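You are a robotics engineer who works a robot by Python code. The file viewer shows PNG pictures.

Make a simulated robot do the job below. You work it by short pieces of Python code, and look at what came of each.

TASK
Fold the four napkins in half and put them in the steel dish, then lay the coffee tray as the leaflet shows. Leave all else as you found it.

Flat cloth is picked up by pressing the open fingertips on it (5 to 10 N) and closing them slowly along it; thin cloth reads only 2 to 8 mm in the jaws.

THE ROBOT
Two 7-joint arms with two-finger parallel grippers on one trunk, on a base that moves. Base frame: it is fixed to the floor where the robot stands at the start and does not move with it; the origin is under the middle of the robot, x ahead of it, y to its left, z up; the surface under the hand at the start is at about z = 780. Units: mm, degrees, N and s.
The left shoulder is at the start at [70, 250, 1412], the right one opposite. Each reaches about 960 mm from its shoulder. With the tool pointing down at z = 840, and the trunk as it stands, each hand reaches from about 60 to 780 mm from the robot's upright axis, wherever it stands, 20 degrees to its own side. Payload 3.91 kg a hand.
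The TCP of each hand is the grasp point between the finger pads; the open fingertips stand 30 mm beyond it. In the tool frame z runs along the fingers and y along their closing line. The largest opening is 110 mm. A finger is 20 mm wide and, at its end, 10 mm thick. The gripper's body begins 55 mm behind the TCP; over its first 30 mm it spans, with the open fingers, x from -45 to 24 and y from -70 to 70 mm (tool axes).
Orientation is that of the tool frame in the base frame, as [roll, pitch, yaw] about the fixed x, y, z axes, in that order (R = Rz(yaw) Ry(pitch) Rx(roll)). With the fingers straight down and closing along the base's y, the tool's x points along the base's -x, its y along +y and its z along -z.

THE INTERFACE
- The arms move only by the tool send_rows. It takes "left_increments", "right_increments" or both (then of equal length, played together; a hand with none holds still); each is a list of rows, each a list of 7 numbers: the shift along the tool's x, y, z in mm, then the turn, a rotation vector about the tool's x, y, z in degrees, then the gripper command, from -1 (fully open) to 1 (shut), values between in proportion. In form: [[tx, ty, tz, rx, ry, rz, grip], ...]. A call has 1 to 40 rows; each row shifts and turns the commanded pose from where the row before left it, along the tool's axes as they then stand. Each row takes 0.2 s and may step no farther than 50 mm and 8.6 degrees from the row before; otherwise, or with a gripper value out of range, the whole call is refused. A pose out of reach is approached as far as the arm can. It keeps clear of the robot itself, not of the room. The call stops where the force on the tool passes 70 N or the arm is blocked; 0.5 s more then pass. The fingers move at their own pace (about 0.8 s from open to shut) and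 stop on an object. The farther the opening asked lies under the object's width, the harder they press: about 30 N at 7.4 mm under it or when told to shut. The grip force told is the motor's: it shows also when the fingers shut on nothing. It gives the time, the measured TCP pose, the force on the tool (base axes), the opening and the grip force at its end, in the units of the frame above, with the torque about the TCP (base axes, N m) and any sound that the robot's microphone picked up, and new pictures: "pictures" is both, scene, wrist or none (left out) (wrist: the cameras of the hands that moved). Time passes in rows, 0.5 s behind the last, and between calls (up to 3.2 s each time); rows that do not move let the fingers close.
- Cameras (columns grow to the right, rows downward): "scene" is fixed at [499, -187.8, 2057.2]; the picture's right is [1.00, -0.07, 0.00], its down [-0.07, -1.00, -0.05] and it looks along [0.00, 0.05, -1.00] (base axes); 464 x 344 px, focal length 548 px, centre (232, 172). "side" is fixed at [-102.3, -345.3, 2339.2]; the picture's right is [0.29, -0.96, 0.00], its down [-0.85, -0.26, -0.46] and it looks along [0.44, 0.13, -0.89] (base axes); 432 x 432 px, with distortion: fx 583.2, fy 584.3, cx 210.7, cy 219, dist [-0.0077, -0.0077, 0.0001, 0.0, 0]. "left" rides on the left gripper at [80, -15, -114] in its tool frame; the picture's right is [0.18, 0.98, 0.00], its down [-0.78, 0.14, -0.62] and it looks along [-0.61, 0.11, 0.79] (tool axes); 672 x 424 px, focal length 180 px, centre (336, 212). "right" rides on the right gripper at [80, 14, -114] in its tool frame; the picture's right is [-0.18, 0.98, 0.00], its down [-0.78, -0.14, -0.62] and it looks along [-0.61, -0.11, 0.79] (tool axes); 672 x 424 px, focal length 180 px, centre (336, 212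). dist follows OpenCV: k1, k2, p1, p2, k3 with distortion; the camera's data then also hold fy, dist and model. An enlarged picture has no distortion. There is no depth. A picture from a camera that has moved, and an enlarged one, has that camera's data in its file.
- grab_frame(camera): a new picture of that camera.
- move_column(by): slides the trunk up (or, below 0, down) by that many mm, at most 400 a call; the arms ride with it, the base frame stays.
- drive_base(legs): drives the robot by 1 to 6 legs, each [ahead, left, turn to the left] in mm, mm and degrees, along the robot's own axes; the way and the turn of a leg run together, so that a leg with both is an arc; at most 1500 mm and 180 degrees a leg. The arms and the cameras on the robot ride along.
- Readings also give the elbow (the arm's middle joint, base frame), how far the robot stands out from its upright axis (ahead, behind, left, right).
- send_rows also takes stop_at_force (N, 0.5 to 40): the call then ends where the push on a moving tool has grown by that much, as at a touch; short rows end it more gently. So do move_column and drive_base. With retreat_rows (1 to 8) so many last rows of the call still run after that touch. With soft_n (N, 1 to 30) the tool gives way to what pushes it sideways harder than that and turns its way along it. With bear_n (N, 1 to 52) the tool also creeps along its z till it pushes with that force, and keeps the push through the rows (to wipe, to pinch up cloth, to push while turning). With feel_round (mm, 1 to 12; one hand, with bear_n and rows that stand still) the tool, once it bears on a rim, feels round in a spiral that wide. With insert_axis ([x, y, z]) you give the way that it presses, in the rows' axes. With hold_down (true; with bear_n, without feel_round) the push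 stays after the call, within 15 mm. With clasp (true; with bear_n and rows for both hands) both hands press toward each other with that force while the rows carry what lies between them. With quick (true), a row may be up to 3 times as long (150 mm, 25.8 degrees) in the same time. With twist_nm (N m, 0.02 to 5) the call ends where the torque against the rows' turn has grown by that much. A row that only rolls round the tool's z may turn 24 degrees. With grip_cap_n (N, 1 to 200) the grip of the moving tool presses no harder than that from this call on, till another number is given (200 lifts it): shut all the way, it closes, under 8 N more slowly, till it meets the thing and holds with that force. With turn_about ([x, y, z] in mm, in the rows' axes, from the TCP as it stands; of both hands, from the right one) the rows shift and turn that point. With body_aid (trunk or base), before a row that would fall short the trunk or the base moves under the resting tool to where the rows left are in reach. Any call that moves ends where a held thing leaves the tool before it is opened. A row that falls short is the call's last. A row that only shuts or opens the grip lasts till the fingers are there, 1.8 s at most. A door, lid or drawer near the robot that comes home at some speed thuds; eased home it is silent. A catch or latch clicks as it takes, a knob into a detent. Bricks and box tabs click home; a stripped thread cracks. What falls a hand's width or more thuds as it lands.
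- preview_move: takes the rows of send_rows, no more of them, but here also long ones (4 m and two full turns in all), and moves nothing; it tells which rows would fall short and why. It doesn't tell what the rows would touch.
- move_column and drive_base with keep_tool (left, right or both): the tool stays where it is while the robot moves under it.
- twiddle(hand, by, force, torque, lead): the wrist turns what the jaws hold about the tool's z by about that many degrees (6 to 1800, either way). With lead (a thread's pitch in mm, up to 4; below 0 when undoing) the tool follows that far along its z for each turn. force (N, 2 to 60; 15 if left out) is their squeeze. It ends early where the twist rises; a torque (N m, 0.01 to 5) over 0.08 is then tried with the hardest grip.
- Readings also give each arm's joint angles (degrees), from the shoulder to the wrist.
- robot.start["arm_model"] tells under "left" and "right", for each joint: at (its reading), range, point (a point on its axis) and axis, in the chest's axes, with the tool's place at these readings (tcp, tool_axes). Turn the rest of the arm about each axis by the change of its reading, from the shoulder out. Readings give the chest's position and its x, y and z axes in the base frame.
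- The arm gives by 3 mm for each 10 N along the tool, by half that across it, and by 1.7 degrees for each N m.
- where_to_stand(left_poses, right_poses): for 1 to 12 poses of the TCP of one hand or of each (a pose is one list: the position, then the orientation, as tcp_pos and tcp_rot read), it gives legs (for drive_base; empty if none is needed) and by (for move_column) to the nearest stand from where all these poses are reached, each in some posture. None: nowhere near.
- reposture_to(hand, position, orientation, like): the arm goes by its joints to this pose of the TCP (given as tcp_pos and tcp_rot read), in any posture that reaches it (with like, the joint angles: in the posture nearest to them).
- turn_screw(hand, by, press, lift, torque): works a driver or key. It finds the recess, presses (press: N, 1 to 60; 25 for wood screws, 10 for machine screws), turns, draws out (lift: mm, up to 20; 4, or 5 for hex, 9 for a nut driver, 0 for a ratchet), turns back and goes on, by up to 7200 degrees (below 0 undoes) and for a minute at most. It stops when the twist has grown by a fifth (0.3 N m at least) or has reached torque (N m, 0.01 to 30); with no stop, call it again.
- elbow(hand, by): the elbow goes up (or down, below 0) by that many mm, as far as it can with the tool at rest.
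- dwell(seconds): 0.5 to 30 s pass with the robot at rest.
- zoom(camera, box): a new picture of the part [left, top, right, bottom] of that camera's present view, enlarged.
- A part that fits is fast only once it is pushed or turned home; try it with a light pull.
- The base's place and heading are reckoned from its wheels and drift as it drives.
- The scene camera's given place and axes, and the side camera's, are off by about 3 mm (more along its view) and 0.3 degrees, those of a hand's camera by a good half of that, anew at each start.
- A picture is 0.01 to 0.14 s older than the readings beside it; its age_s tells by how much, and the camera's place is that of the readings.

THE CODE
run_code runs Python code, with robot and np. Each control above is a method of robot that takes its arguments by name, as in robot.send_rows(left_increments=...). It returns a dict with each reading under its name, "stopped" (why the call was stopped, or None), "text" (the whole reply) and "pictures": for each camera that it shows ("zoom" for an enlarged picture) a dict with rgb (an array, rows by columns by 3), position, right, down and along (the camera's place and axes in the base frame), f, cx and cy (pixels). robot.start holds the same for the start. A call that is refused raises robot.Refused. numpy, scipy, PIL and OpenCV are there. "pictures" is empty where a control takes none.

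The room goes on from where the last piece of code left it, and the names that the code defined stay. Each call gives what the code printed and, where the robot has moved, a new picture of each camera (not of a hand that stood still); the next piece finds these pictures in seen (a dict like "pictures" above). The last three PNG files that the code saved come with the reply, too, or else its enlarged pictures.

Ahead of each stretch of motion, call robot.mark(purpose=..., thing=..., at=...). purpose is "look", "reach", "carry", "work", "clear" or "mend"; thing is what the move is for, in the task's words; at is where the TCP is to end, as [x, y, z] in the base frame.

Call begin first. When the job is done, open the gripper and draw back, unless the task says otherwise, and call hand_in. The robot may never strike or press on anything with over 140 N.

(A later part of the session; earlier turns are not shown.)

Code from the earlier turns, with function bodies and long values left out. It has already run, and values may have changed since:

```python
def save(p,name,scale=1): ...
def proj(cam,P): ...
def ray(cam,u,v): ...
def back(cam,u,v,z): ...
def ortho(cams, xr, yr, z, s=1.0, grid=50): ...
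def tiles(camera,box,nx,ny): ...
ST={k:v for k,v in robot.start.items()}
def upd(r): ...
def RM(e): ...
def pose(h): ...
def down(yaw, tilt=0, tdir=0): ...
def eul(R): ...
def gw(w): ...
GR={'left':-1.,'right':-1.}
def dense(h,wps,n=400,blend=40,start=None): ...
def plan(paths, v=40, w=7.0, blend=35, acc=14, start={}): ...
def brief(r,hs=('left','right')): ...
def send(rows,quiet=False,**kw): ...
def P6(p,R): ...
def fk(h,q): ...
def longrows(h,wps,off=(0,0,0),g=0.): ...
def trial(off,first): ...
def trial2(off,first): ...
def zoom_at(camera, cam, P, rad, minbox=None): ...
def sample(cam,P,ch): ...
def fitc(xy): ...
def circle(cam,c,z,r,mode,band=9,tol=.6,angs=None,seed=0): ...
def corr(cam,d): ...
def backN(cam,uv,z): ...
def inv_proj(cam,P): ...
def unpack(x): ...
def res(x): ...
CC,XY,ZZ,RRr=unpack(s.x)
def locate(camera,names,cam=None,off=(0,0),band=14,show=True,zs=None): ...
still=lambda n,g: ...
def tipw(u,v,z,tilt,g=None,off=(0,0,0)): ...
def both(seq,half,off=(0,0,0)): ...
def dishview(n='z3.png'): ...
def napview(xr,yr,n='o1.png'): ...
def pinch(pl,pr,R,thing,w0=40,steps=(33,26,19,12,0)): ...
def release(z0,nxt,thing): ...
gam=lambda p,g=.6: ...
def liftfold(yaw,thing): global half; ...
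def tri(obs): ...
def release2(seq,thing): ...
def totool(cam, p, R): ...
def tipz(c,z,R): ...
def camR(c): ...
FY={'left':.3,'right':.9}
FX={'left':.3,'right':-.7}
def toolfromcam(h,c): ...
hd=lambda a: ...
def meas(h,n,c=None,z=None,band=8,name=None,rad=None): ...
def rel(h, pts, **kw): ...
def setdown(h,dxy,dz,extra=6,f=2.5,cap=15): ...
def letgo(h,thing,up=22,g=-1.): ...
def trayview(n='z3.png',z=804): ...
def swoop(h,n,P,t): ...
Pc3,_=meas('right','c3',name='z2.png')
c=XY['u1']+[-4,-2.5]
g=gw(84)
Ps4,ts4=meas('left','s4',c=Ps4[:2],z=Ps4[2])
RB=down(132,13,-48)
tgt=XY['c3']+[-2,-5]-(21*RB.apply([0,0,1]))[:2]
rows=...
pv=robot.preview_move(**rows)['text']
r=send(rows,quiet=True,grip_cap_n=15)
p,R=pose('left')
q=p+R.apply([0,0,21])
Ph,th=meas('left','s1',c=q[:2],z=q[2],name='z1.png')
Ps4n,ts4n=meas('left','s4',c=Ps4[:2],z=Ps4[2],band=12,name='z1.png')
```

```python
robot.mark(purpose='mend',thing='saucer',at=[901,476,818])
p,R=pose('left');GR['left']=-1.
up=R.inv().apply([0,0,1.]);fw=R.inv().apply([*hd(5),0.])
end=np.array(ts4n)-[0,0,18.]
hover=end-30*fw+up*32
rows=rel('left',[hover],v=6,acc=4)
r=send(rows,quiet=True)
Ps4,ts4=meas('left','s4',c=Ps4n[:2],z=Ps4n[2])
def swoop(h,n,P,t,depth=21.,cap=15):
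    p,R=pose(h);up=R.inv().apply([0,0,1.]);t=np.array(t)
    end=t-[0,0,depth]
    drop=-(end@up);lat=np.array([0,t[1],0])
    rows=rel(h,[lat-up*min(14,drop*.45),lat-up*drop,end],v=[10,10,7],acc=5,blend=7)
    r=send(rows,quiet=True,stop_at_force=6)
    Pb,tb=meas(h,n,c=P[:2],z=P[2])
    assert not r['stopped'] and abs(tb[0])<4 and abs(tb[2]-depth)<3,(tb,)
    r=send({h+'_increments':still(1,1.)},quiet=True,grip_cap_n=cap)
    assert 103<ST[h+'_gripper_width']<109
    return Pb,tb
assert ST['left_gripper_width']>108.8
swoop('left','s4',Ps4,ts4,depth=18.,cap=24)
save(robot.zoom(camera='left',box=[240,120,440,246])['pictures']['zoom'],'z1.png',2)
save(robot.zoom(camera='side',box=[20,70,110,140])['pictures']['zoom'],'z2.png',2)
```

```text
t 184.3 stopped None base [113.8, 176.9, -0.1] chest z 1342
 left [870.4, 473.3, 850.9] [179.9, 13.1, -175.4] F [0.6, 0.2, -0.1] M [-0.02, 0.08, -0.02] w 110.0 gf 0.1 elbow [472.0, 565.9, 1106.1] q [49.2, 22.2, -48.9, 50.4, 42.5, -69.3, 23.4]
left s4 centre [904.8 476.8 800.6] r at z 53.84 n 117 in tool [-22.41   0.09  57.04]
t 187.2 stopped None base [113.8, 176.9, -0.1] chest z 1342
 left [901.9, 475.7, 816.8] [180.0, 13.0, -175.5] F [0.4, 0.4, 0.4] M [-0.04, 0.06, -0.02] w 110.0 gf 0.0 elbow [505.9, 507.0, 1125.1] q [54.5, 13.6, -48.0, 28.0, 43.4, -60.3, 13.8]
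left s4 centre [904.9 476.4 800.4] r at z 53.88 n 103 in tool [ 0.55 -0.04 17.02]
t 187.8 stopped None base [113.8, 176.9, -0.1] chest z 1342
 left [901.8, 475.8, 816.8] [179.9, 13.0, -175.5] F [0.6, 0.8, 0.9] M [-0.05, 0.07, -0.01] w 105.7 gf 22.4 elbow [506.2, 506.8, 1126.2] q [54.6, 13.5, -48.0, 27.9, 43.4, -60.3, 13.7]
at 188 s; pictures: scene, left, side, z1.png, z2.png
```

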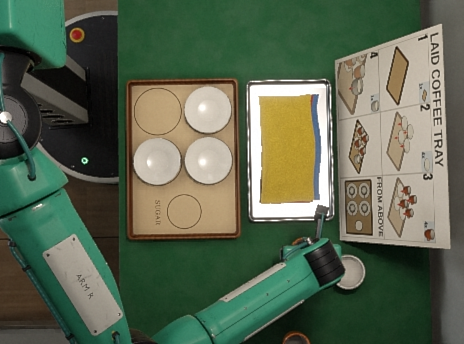

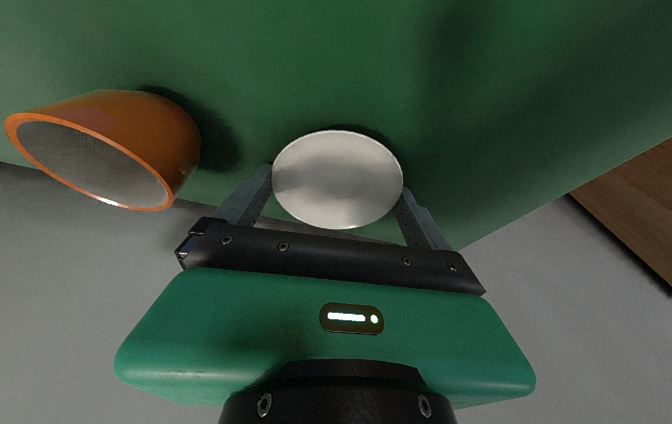

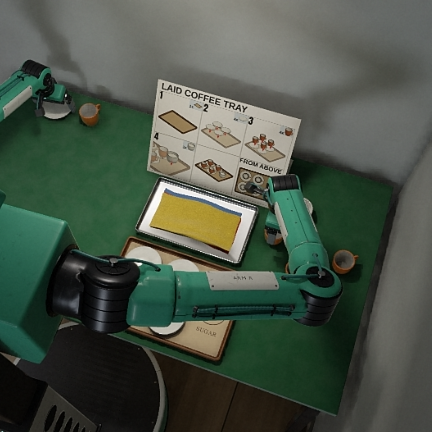

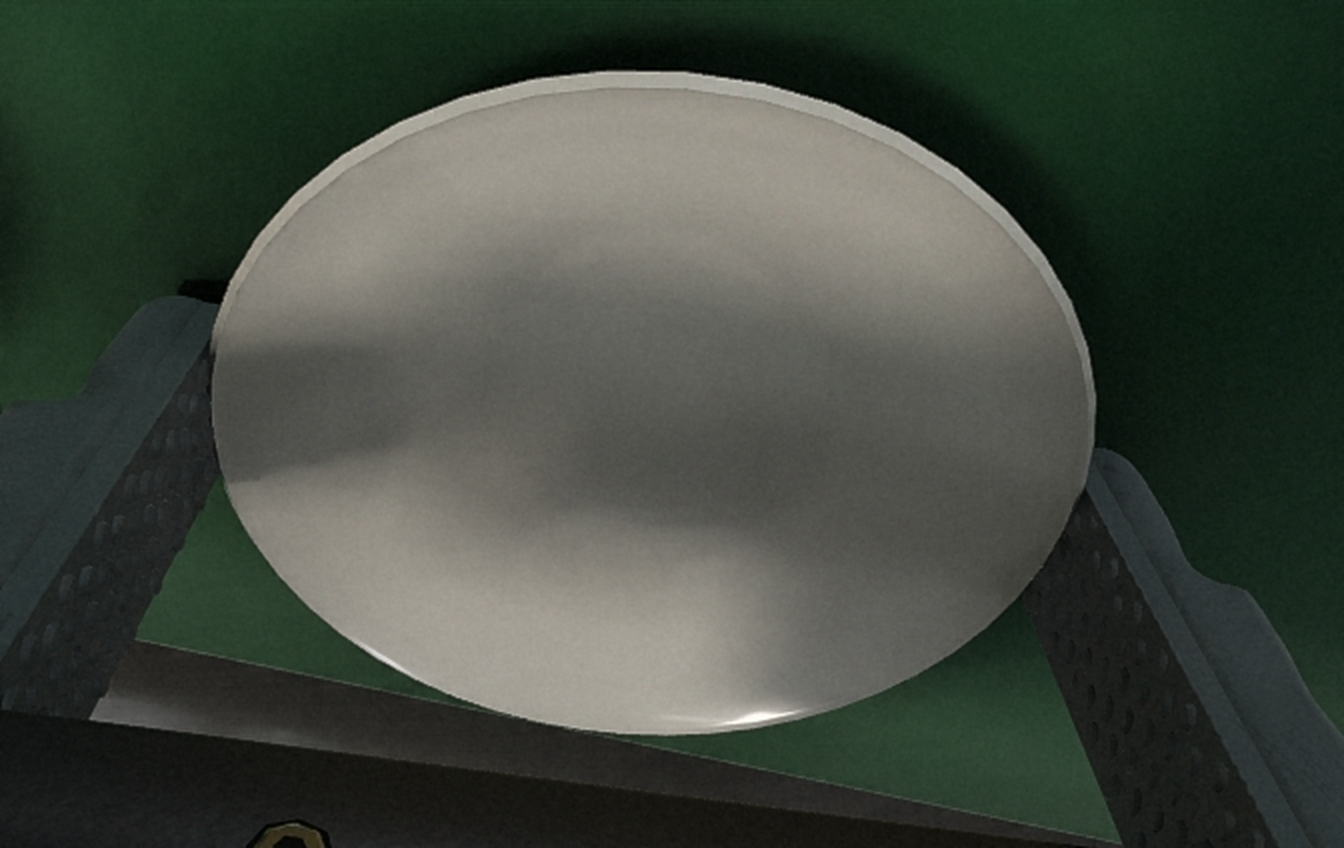

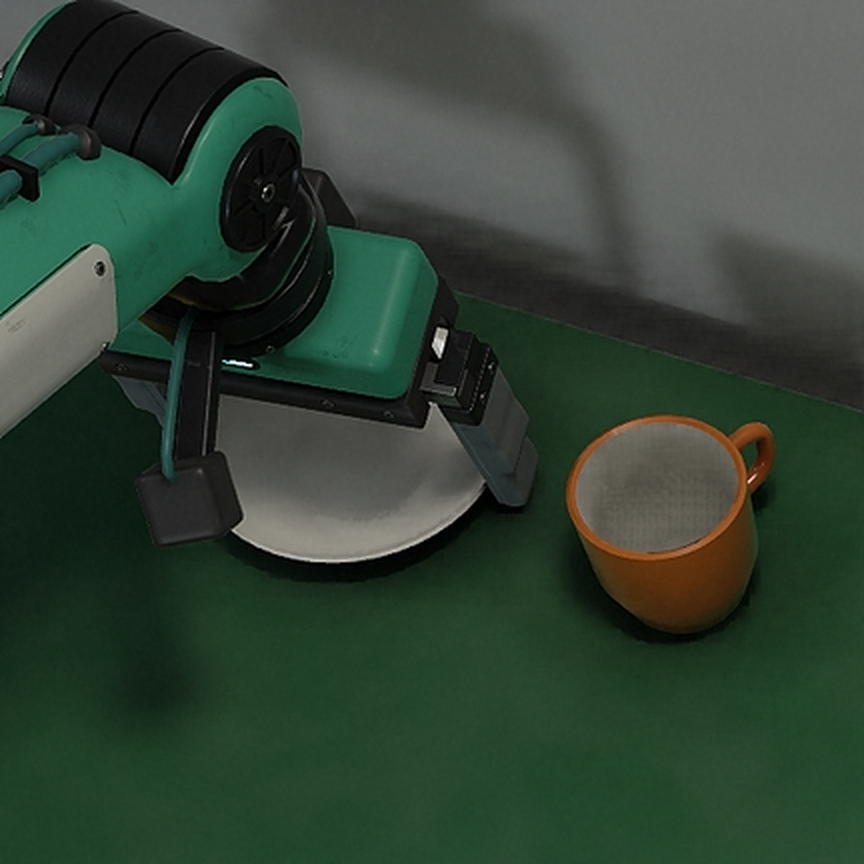

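```python
p,R=pose('left')
rows=plan({'left':[(p+[0,0,8],R,1)]},v=3,acc=2)
r=send(rows,quiet=True)
Pb,tb=meas('left','s4',c=Ps4[:2],z=806,name='z1.png')
```

```text
t 188.7 stopped None base [113.8, 176.9, -0.1] chest z 1342
 left [901.3, 475.6, 824.7] [179.8, 12.9, -175.5] F [0.4, 0.4, -0.4] M [-0.05, 0.08, -0.02] w 105.7 gf 22.4 elbow [504.1, 514.0, 1123.9] q [54.2, 14.5, -48.0, 30.8, 43.1, -61.9, 15.0]
left s4 centre [904.5 476.  808.4] r at z 55.15 n 102 in tool [ 0.32 -0.33 16.96]
at 189 s; pictures: scene, left, side, z1.png
```

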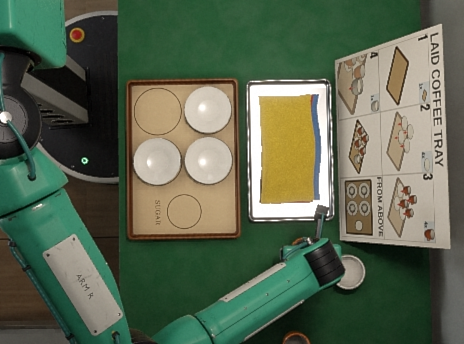

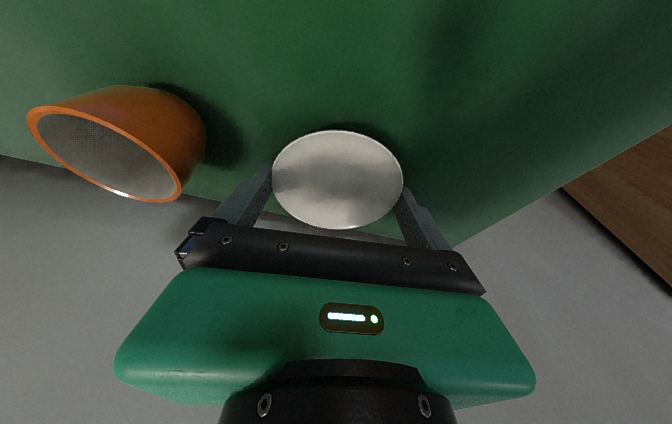

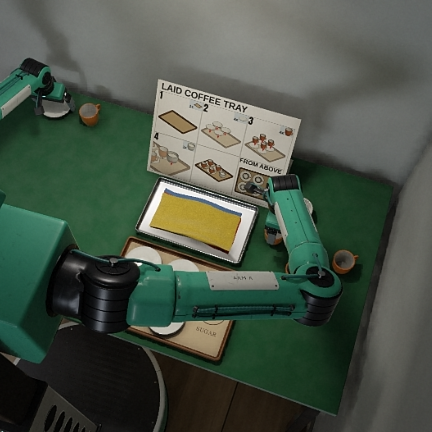

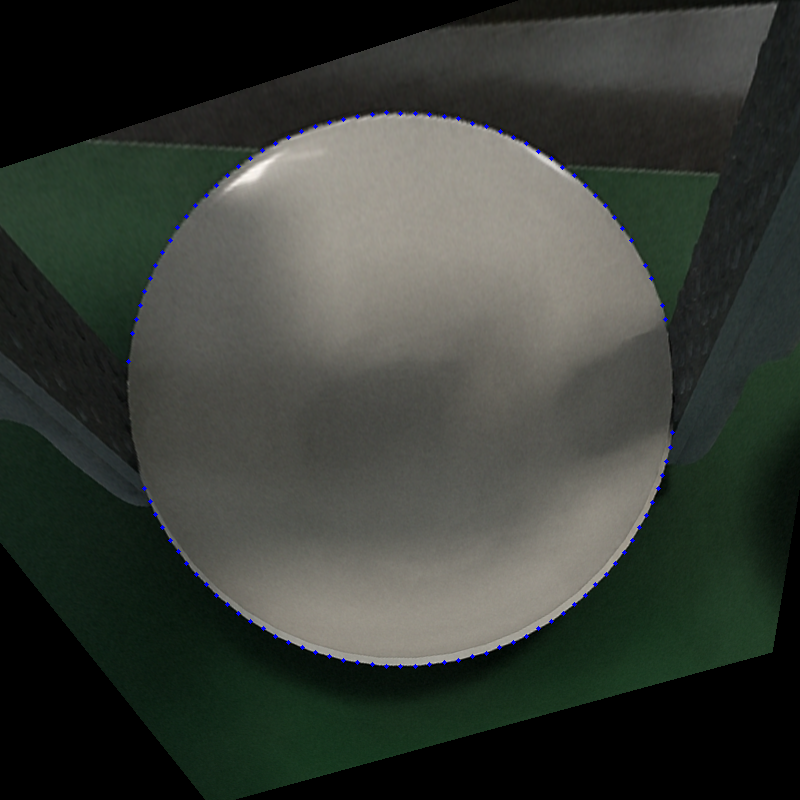

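```python
robot.mark(purpose='carry',thing='saucer',at=[335,30,822])
p,R=pose('left');tgt=XY['c3']+[-2,-5]-(17*RB.apply([0,0,1]))[:2]
rows=plan({'left':[((760,440,842),down(178,13,-2),1),((400,130,860),down(138,13,-42),1),((*tgt,858),RB,1),((*tgt,846),RB,1)]},v=[26,30,20,10],acc=4,blend=40)
pv=robot.preview_move(**rows)['text'];print(len(rows['left_increments']),pv);assert pv=='every row is in reach'
r=send(rows,quiet=True)
assert not r['stopped']
p,R=pose('left');q=p+R.apply([0,0,17])
Ph,th=meas('left','s1',c=q[:2],z=q[2],name='z1.png')
Pc3,_=meas('left','c3',c=XY['c3']+[-2,-5],name='z2.png')
Pq,_=meas('left','s1',c=XY['c1']+[-2,-5],z=805,name='z3.png')
```

```text
34 every row is in reach
t 196.5 stopped None base [113.8, 176.9, -0.1] chest z 1342
 left [334.6, 27.9, 845.5] [-179.8, 13.2, 132.3] F [-0.1, 0.1, -0.8] M [0.01, -0.01, -0.01] w 105.7 gf 22.2 elbow [308.1, 426.9, 963.1] q [18.8, 2.7, -87.2, 106.1, 10.3, -93.7, 42.7]
left s1 centre [337.3  24.6 827.6] r at z 53.3 n 69 in tool [ 0.03 -0.26 18.79]
left c3 centre [335.6  24.1 789.5] r at z 55.37 n 54 in tool [ 9.45 -1.69 55.72]
left s1 centre [458.6  14.4 803.6] r at z 53.41 n 27 in tool [-81.25  82.89  62.05]
at 197 s; pictures: scene, left, side, z1.png, z2.png, z3.png
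```

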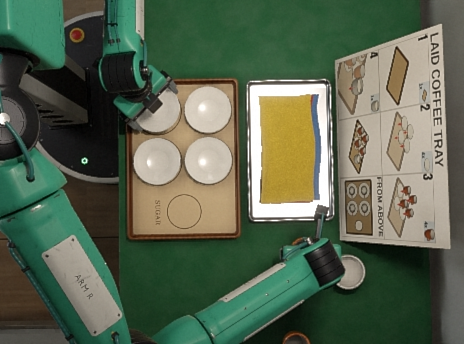

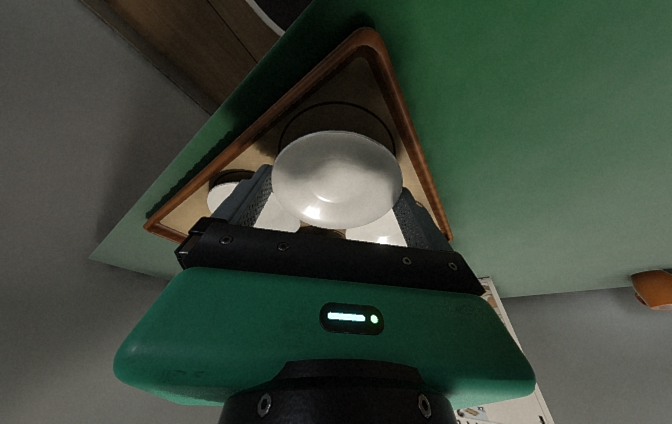

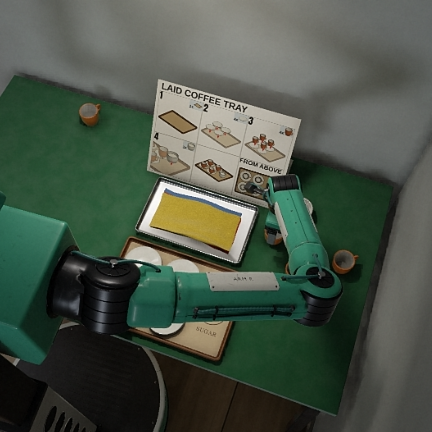

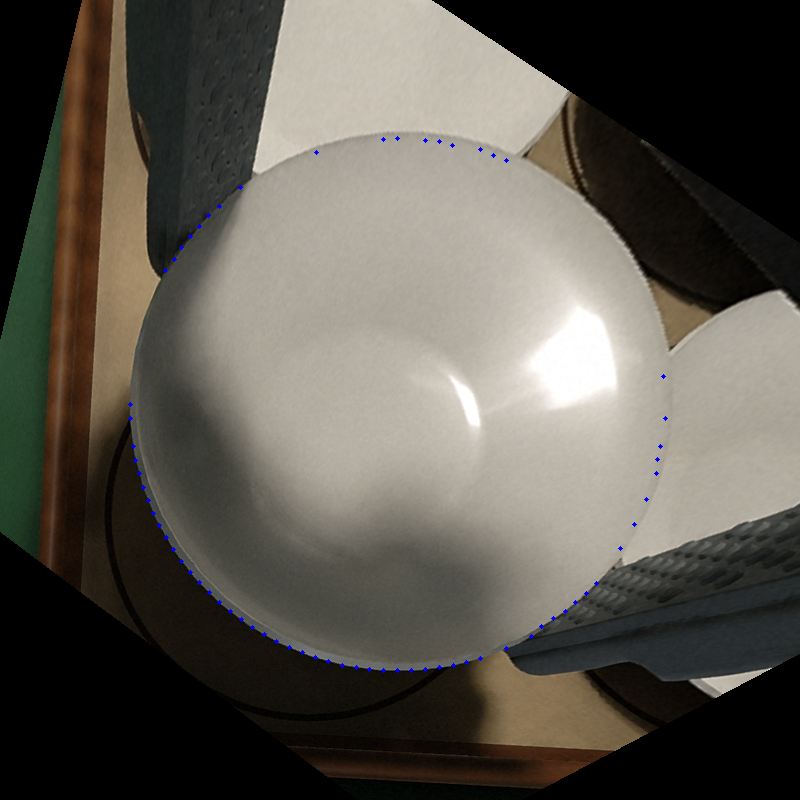

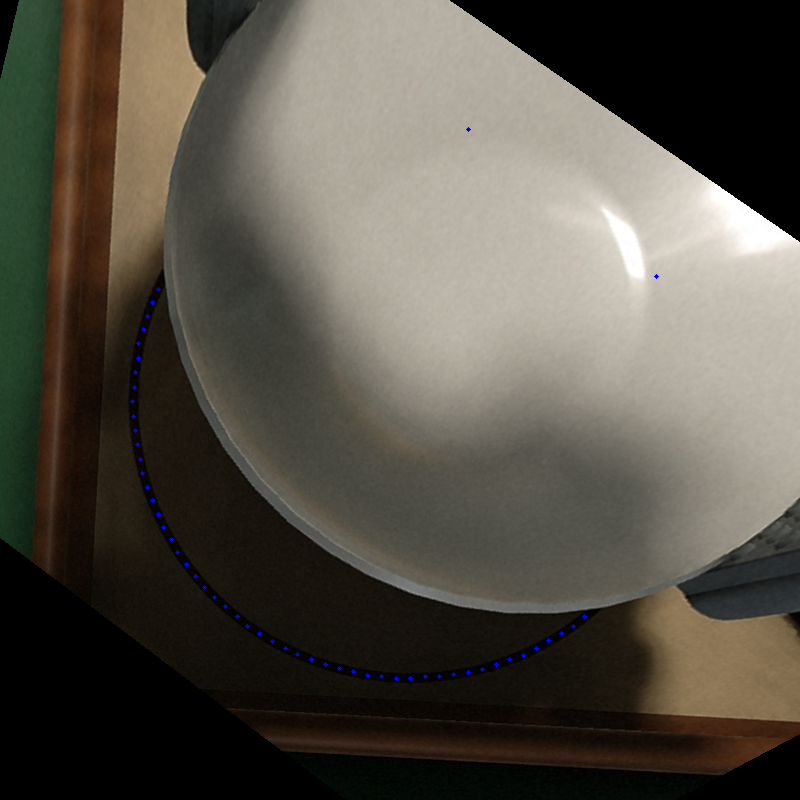

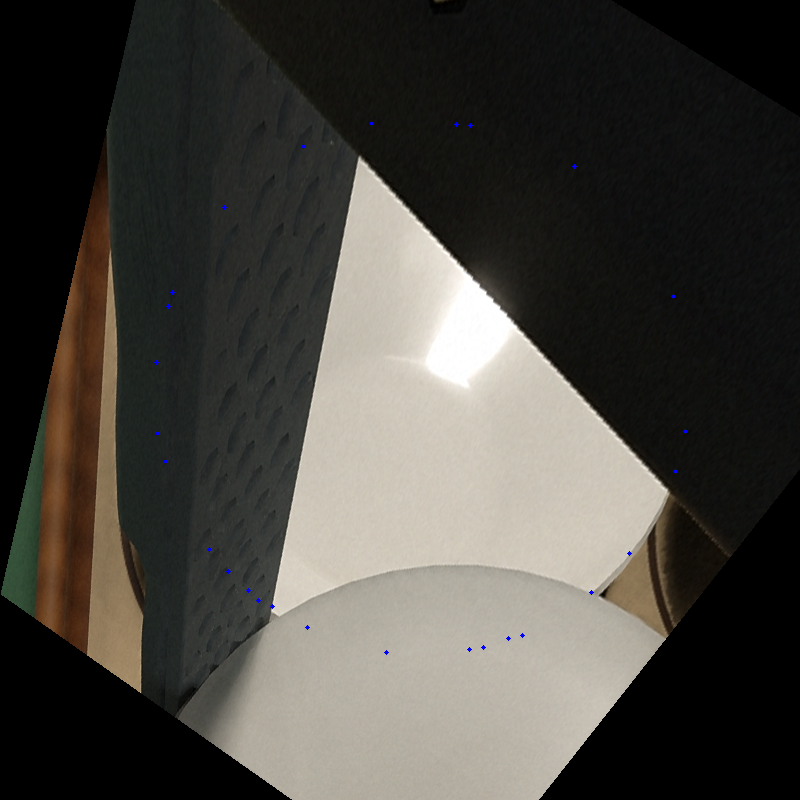

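```python
r=setdown('left',np.array([-1.6,-.9]),23,cap=24)
assert r['stopped']
r=letgo('left','saucer',up=26)
c=XY['u4']+[0,-10];g=gw(84);RC=down(156,13,-24)
robot.mark(purpose='reach',thing='cup',at=[*c,840])
rows=plan({'left':[((360,90,880),down(134,13,-46),-1),((720,300,895),down(152,13,-28),g),(np.r_[c,839]-46*RC.apply([0,0,1]),RC,g)]},v=[25,42,30],blend=60)
pv=robot.preview_move(**rows)['text'];print(len(rows['left_increments']),pv);assert pv=='every row is in reach'
r=send(rows,quiet=True)
Pu4,tu4=meas('left','u4',c=c,z=840,name='z1.png')
Pu1,tu1=meas('right','u1',c=XY['u1']+[-4,-2.5],z=836,name='z2.png')
trayview()
SC=locate('scene',[]) 
cam=robot.grab_frame(camera='scene')['pictures']['scene']
for n in('c1','c2','c3','c4'):
    z_=corr(zoom_at('scene',cam,(*XY[n],805),70),CC['scene']);rgb=z_['rgb'].astype(float)
    z2=dict(z_);z2['rgb']=np.clip(np.repeat((rgb[...,2:3]/(rgb[...,0:1]+30))*255,3,2),0,255)
    cc,rr,pts=circle(z2,XY[n],805,54,'white',band=6);print(n,(cc-XY[n]).round(1),round(rr,1),len(pts))
```

```text
t 199.0 stopped stopped in row 10 (left hand): the force on the tool changed by as much as was asked; the commanded pose now lies on the row's line, as far along as the tool got base [113.8, 176.9, -0.1] chest z 1342
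 left [333.2, 27.7, 823.0] [-179.8, 13.2, 132.3] F [-0.3, 0.2, -0.4] M [-0.02, -0.04, -0.01] w 105.7 gf 22.6 elbow [303.0, 429.9, 960.9] q [18.0, 3.1, -87.8, 103.3, 9.4, -90.4, 42.5]
t 200.5 stopped None base [113.8, 176.9, -0.1] chest z 1342
 left [328.5, 31.4, 848.2] [179.9, 13.5, 132.2] F [-0.4, 0.2, -0.2] M [-0.01, -0.05, 0.0] w 110.0 gf 0.0 elbow [303.0, 429.9, 960.9] q [18.1, 3.1, -87.6, 107.2, 9.1, -94.3, 42.8]
21 every row is in reach
t 205.2 stopped None base [113.8, 176.9, -0.1] chest z 1342
 left [881.1, 352.4, 883.6] [-179.9, 12.7, 155.8] F [0.1, 0.6, 0.3] M [-0.07, 0.02, -0.03] w 85.4 gf 0.0 elbow [498.0, 510.9, 1115.9] q [52.9, 14.2, -50.8, 49.7, 45.5, -72.4, 0.4]
left u4 centre [889.5 349.1 838.4] r at z 29.89 n 103 in tool [ 1.25  0.36 46.21]
right u1 centre [ 645.5 -315.5  835.2] r at z 30.09 n 113 in tool [-0.86  1.67 49.62]
c1 [ 0.  -0.6] 54.0 113
c2 [-0.3 -0.3] 54.2 117
c3 [-0.1  0.6] 54.0 113
c4 [-0.6  0. ] 54.1 92
at 205 s; pictures: scene, left, side, z1.png, z2.png, z3.png
```

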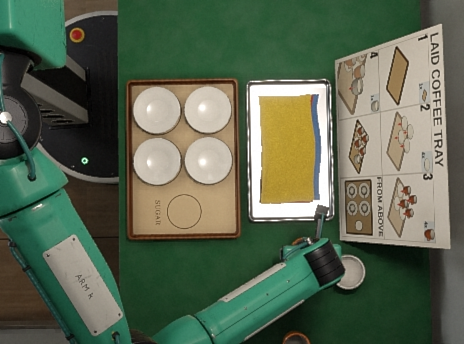

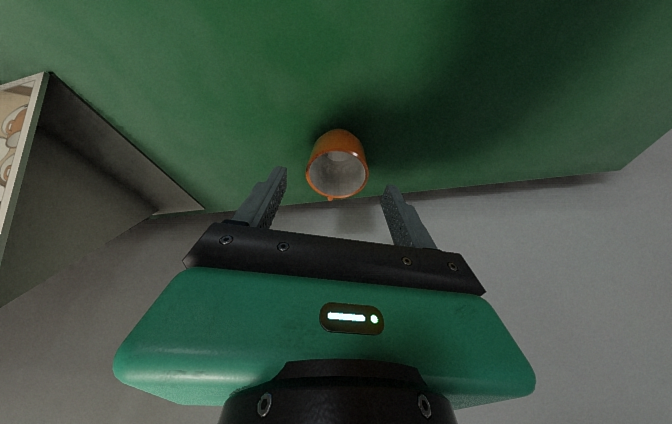

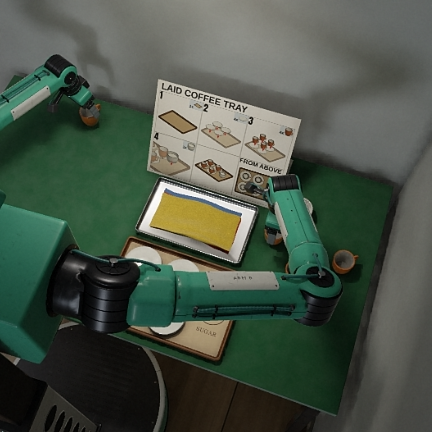

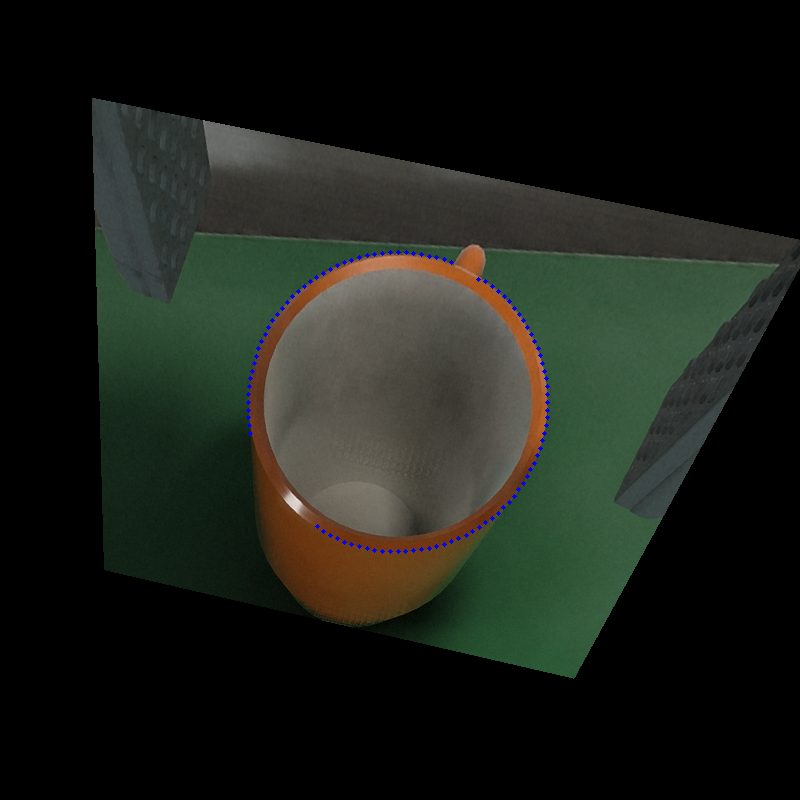

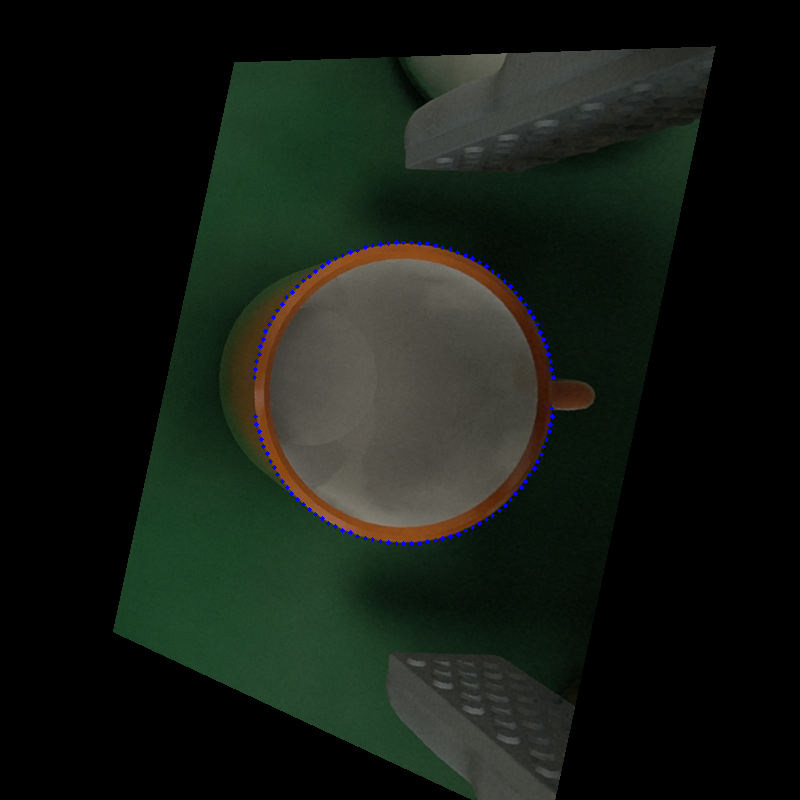

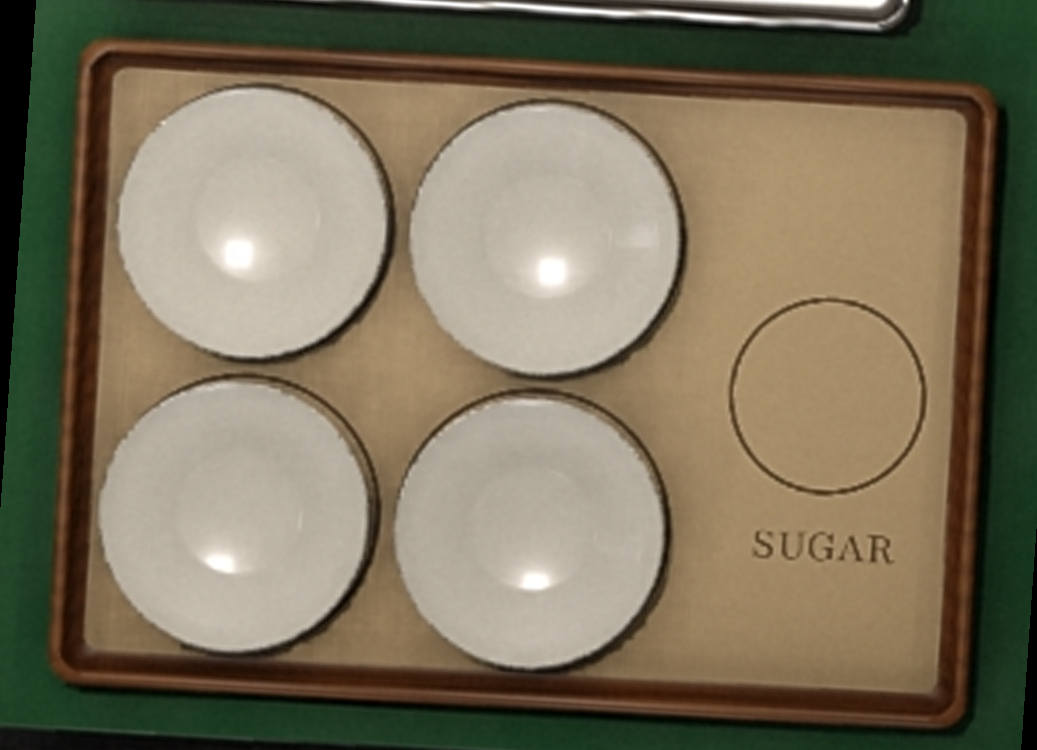

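```python
def cupgrip(h,n,P,t,want,cap=20,wr=(55,62)):
    t=np.array(t);end=t-np.array(want,float)
    rows=rel(h,[[end[0],end[1],16],end],v=[12,12],acc=5,blend=8)
    r=send(rows,quiet=True)
    assert not r['stopped']
    r=send({h+'_increments':still(1,1.)},quiet=True,grip_cap_n=cap)
    assert wr[0]<ST[h+'_gripper_width']<wr[1]
    return meas(h,n,c=P[:2],z=P[2],name='z1.png')
Pg,tg=cupgrip('left','u4',Pu4,tu4,(-3,0,1),cap=22)
robot.mark(purpose='carry',thing='cup',at=[335,25,852])
RD=down(87.5,13,-92.5);p,R=pose('left')
tgt=np.array([335.5,24.5])-RD.apply(tg+[FX['left'],FY['left'],0])[:2]
rows=plan({'left':[(p+[-3,1,16],R,1),((730,310,868),down(142,13,-38),1),((385,150,884),down(97,13,-83),1),((*tgt,884),RD,1),((*tgt,872),RD,1)]},v=[6,28,32,20,10],acc=4,blend=35)
pv=robot.preview_move(**rows)['text'];print(len(rows['left_increments']),pv);assert pv=='every row is in reach'
r=send(rows,quiet=True)
assert not r['stopped']
p,R=pose('left');q=p+R.apply(tg)
Ph,th=meas('left','u4',c=q[:2],z=q[2],name='z1.png')
Pq,_=meas('left','s1',c=(335.5,24.5),z=806,name='z2.png')
```

```text
t 207.2 stopped None base [113.8, 176.9, -0.1] chest z 1342
 left [886.4, 350.3, 838.3] [-179.9, 12.7, 155.8] F [0.0, 0.5, 0.3] M [-0.05, 0.01, -0.02] w 85.4 gf 0.0 elbow [502.2, 483.0, 1113.1] q [52.8, 10.1, -50.7, 39.1, 45.1, -65.8, -3.9]
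t 208.6 stopped None base [113.8, 176.9, -0.1] chest z 1342
 left [886.2, 350.1, 838.6] [179.8, 12.8, 155.8] F [0.0, 0.6, 0.6] M [-0.01, 0.01, -0.01] w 58.1 gf 20.3 elbow [502.0, 483.0, 1111.9] q [52.8, 10.1, -50.8, 39.4, 44.8, -65.9, -3.5]
left u4 centre [890.2 348.5 838.2] r at z 30.2 n 92 in tool [-4.07 -0.17  1.38]
33 every row is in reach
t 216.2 stopped None base [113.8, 176.9, -0.1] chest z 1341
 left [336.0, 28.7, 872.1] [179.8, 12.9, 87.5] F [-1.3, 0.0, -0.8] M [0.02, -0.18, 0.03] w 58.1 gf 19.8 elbow [358.1, 435.1, 984.1] q [26.6, 3.9, -88.0, 109.0, 26.7, -91.4, 2.6]
left u4 centre [335.6  24.  872.2] r at z 30.44 n 68 in tool [-3.87 -0.15  1.18]
left s1 centre [336.4  24.6 806.5] r at z 54.16 n 68 in tool [11.5   0.51 65.07]
at 216 s; pictures: scene, left, side, z1.png, z2.png
```

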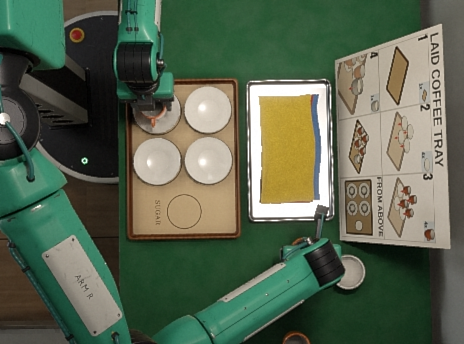

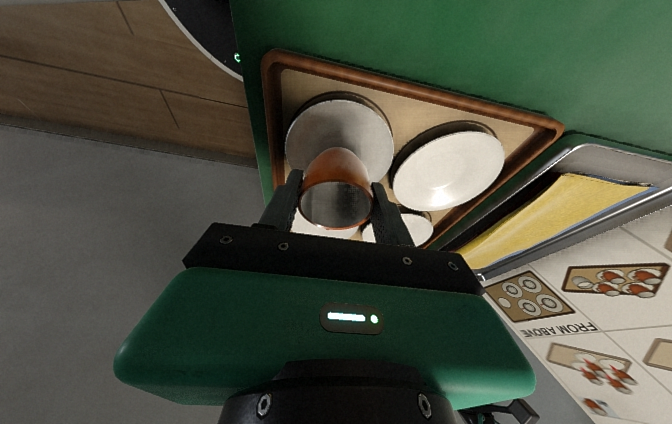

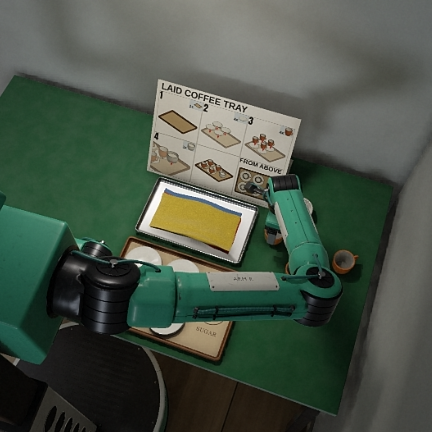

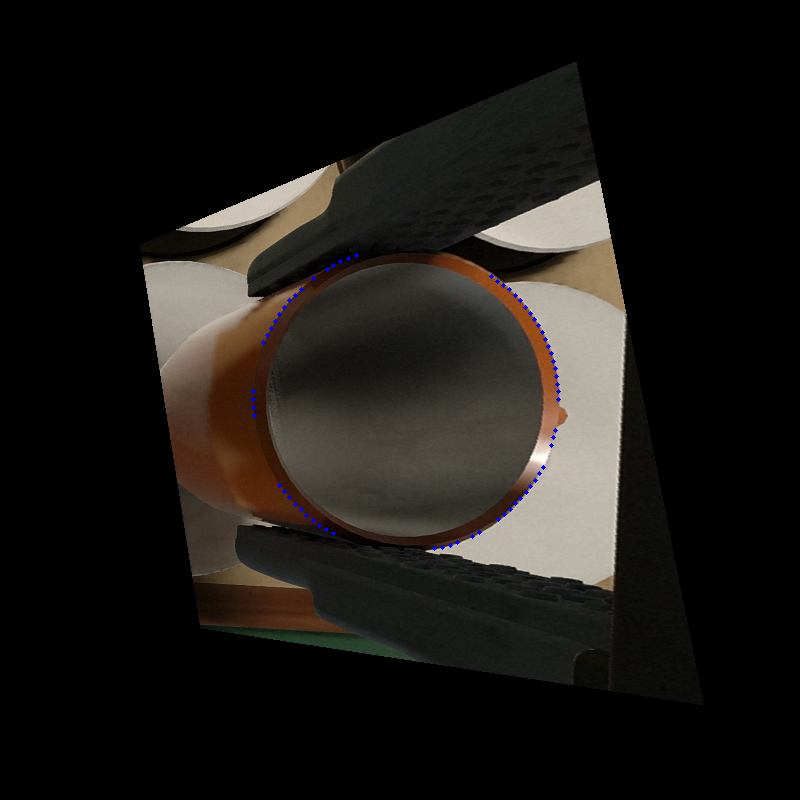

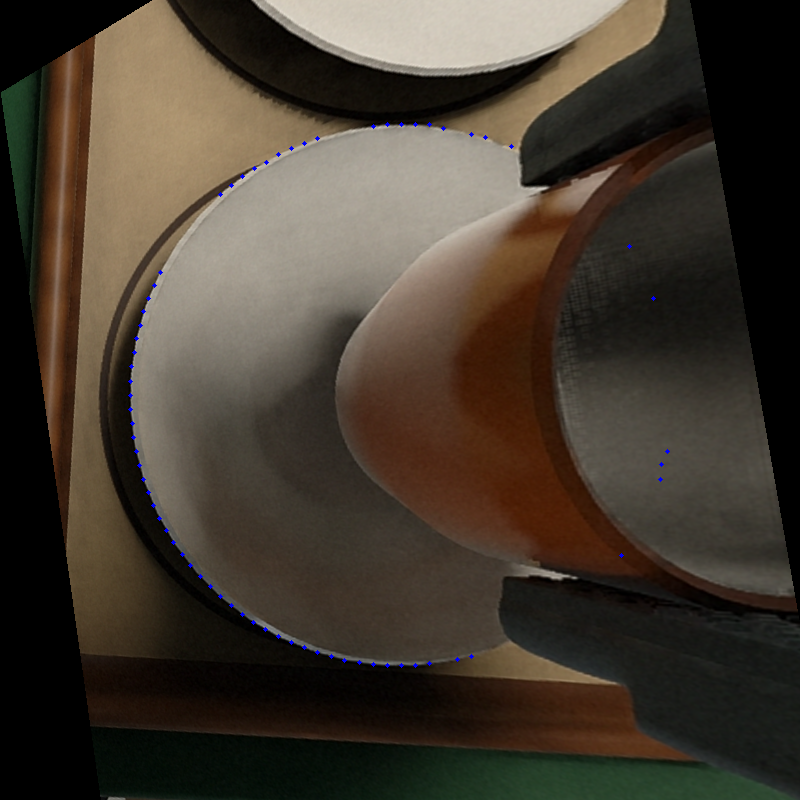

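```python
r=setdown('left',Pq[:2]-Ph[:2],23,extra=8,cap=22)
p,R=pose('left');q=p+R.apply(tg)
Ph2,th2=meas('left','u4',c=q[:2],z=q[2],name='z1.png')
Pq2,_=meas('left','s1',c=Pq[:2],z=806,name='z2.png')
```

```text
t 218.9 stopped stopped in row 11 (left hand): the force on the tool changed by as much as was asked; the commanded pose now lies on the row's line, as far along as the tool got base [113.8, 176.9, -0.1] chest z 1341
 left [336.8, 28.6, 848.1] [179.8, 12.9, 87.5] F [-1.3, 0.1, -0.2] M [0.0, -0.16, 0.03] w 58.1 gf 19.9 elbow [353.1, 440.0, 981.0] q [25.7, 4.5, -88.8, 106.2, 25.6, -88.0, 1.5]
left u4 centre [336.8  19.  844.8] r at z 29.35 n 65 in tool [-8.02  0.5   5.45]
left s1 centre [336.4  24.6 806. ] r at z 53.98 n 65 in tool [ 6.08 -0.2  42.03]
at 219 s; pictures: scene, left, side, z1.png, z2.png
```

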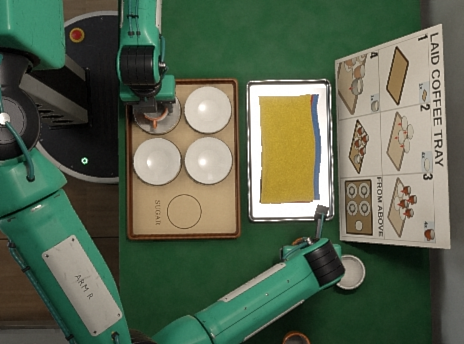

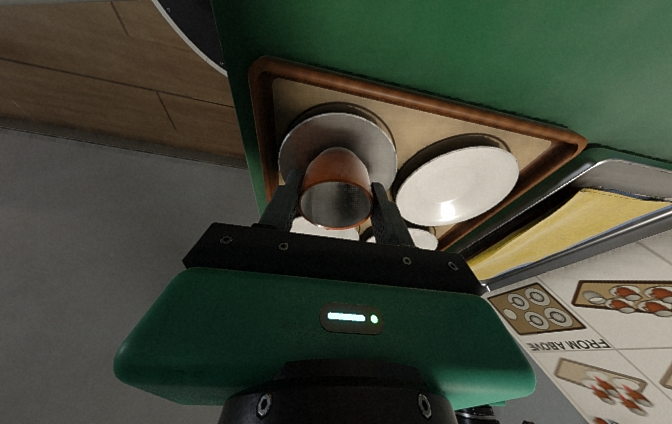

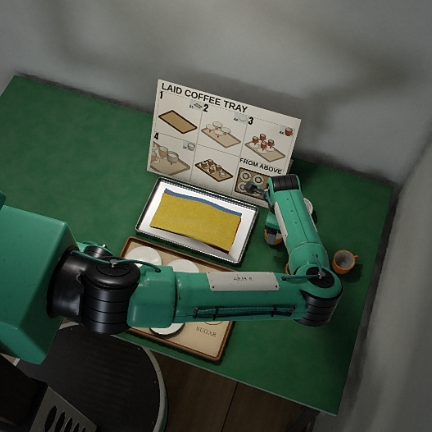

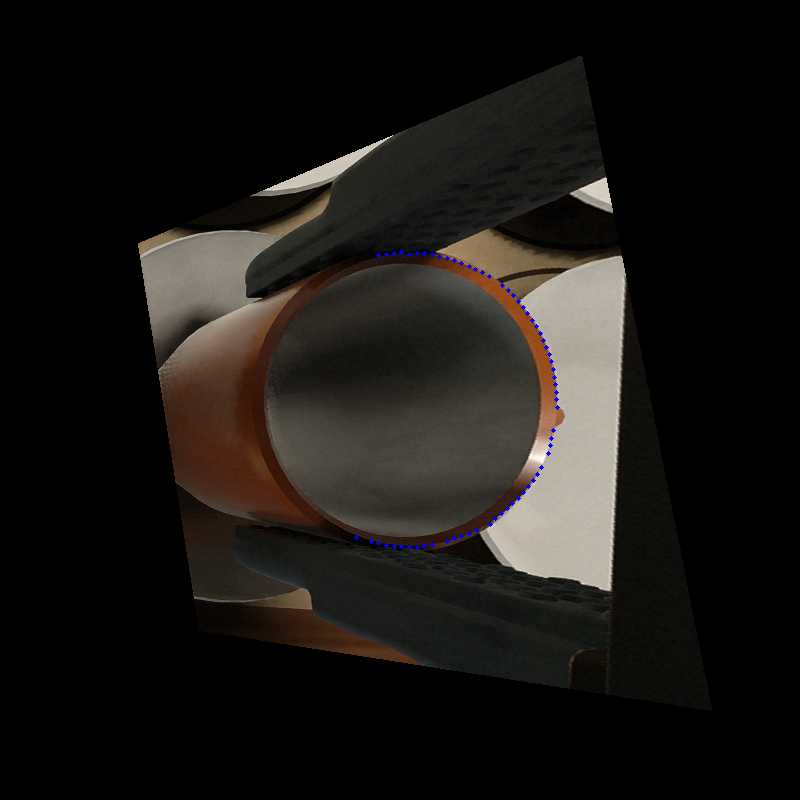

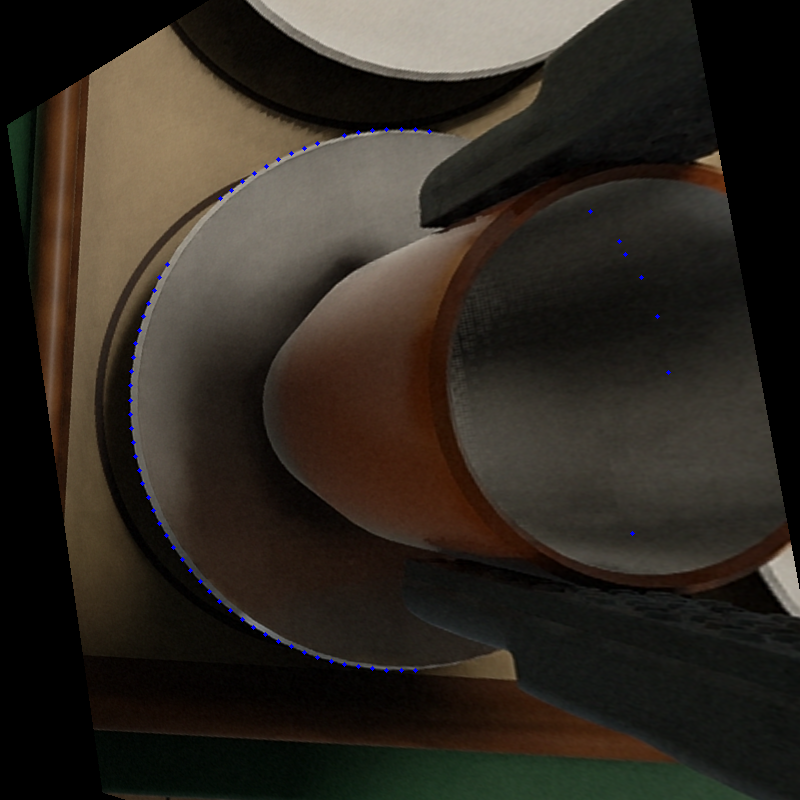

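```python
p,R=pose('left');g=gw(80);GR['left']=g
robot.mark(purpose='clear',thing='cup',at=[450,330,950])
rows=plan({'left':[(p-R.apply([0,0,60]),R,g),((450,330,950),down(110),-1)]},v=[14,40],acc=7,blend=22)
rows={k:still(1,g)+v_ for k,v_ in rows.items()}
pv=robot.preview_move(**rows)['text'];print(pv);assert pv=='every row is in reach'
r=send(rows,quiet=True)
trayview('z3.png',848)
robot.mark(purpose='reach',thing='cup',at=[644,-315,837])
Pu1,tu1=meas('right','u1',c=Pu1[:2],z=Pu1[2])
Pg,tg=cupgrip('right','u1',Pu1,tu1,(0,0,1),cap=20)
def carrycup(h,tg,dest,vias,yaw,sauc):
    global Ph,Pq
    RD=down(yaw);p,R=pose(h)
    tgt=np.array(dest)-RD.apply(tg+[FX[h],FY[h],0])[:2]
    robot.mark(purpose='carry',thing='cup',at=[*map(float,tgt),846])
    wps=[(p+[0,0,52],R,1)]+[((*v_,888),RD,1) for v_ in vias]+[((*tgt,886),RD,1),((*tgt,869),RD,1)]
    rows=plan({h:wps},v=[14]+[32]*len(vias)+[30,10],acc=5,blend=26)
    pv=robot.preview_move(**rows)['text'];print(len(rows[h+'_increments']),pv);assert pv=='every row is in reach'
    r=send(rows,quiet=True)
    assert not r['stopped']
    cam=robot.grab_frame(camera=h)['pictures'][h];p,R=toolfromcam(h,cam);Ph=p+R.apply(tg+[FX[h],FY[h],0]);print('cup by grip',Ph.round(1))
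    meas(h,'u1',c=Ph[:2],z=Ph[2],name='z1.png')
    Pq,_=meas(h,'s1',c=dest,z=802.8,name='z2.png',band=6)
carrycup('right',tg,(452.8,21.8),[],87.2,'c1')
```

```text
every row is in reach
t 223.1 stopped None base [113.8, 176.9, -0.1] chest z 1341
 left [450.8, 331.1, 948.9] [-179.8, 0.2, 110.2] F [-0.7, -0.1, 0.3] M [0.03, -0.1, -0.01] w 108.0 gf 0.1 elbow [342.1, 683.0, 1079.0] q [30.2, 42.0, -64.8, 132.1, 45.8, -101.3, 5.5]
right u1 centre [ 645.5 -315.6  834.9] r at z 30.2 n 113 in tool [-0.96  1.75 49.75]
t 225.3 stopped None base [113.8, 176.9, -0.1] chest z 1341
 right [644.4, -315.1, 835.9] [179.9, -0.2, 88.2] F [-0.4, 0.0, 0.1] M [0.0, -0.05, -0.02] w 83.9 gf 0.0 elbow [335.2, -415.7, 1210.9] q [49.4, 62.2, -80.5, 81.6, -105.6, 60.9, -66.4]
t 226.9 stopped None base [113.8, 176.9, -0.1] chest z 1341
 right [644.6, -315.3, 836.6] [179.7, -0.3, 88.2] F [-0.2, -0.1, 0.9] M [-0.05, -0.04, 0.0] w 58.1 gf 17.8 elbow [335.0, -417.1, 1211.9] q [49.4, 62.3, -80.4, 81.7, -105.5, 60.7, -66.4]
right u1 centre [ 645.5 -315.4  834.8] r at z 30.22 n 84 in tool [ 0.09 -0.02  2.18]
23 every row is in reach
t 232.3 stopped None base [113.8, 176.9, -0.1] chest z 1341
 right [452.6, 22.4, 868.5] [180.0, 0.3, 87.2] F [-0.3, 0.1, -0.7] M [0.0, -0.04, -0.01] w 58.1 gf 17.9 elbow [383.0, -336.0, 1120.1] q [42.6, 44.1, -88.5, 123.1, -136.1, 83.1, -5.5]
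cup by grip [453.4  22.2 866.8]
right u1 centre [453.2  21.3 865.2] r at z 29.84 n 93 in tool [-0.8  -0.18  3.75]
right s1 centre [453.   21.1 803.5] r at z 54.2 n 55 in tool [-0.6  -0.31 65.46]
at 232 s; pictures: scene, right, left, side, z3.png, z1.png, z2.png
```

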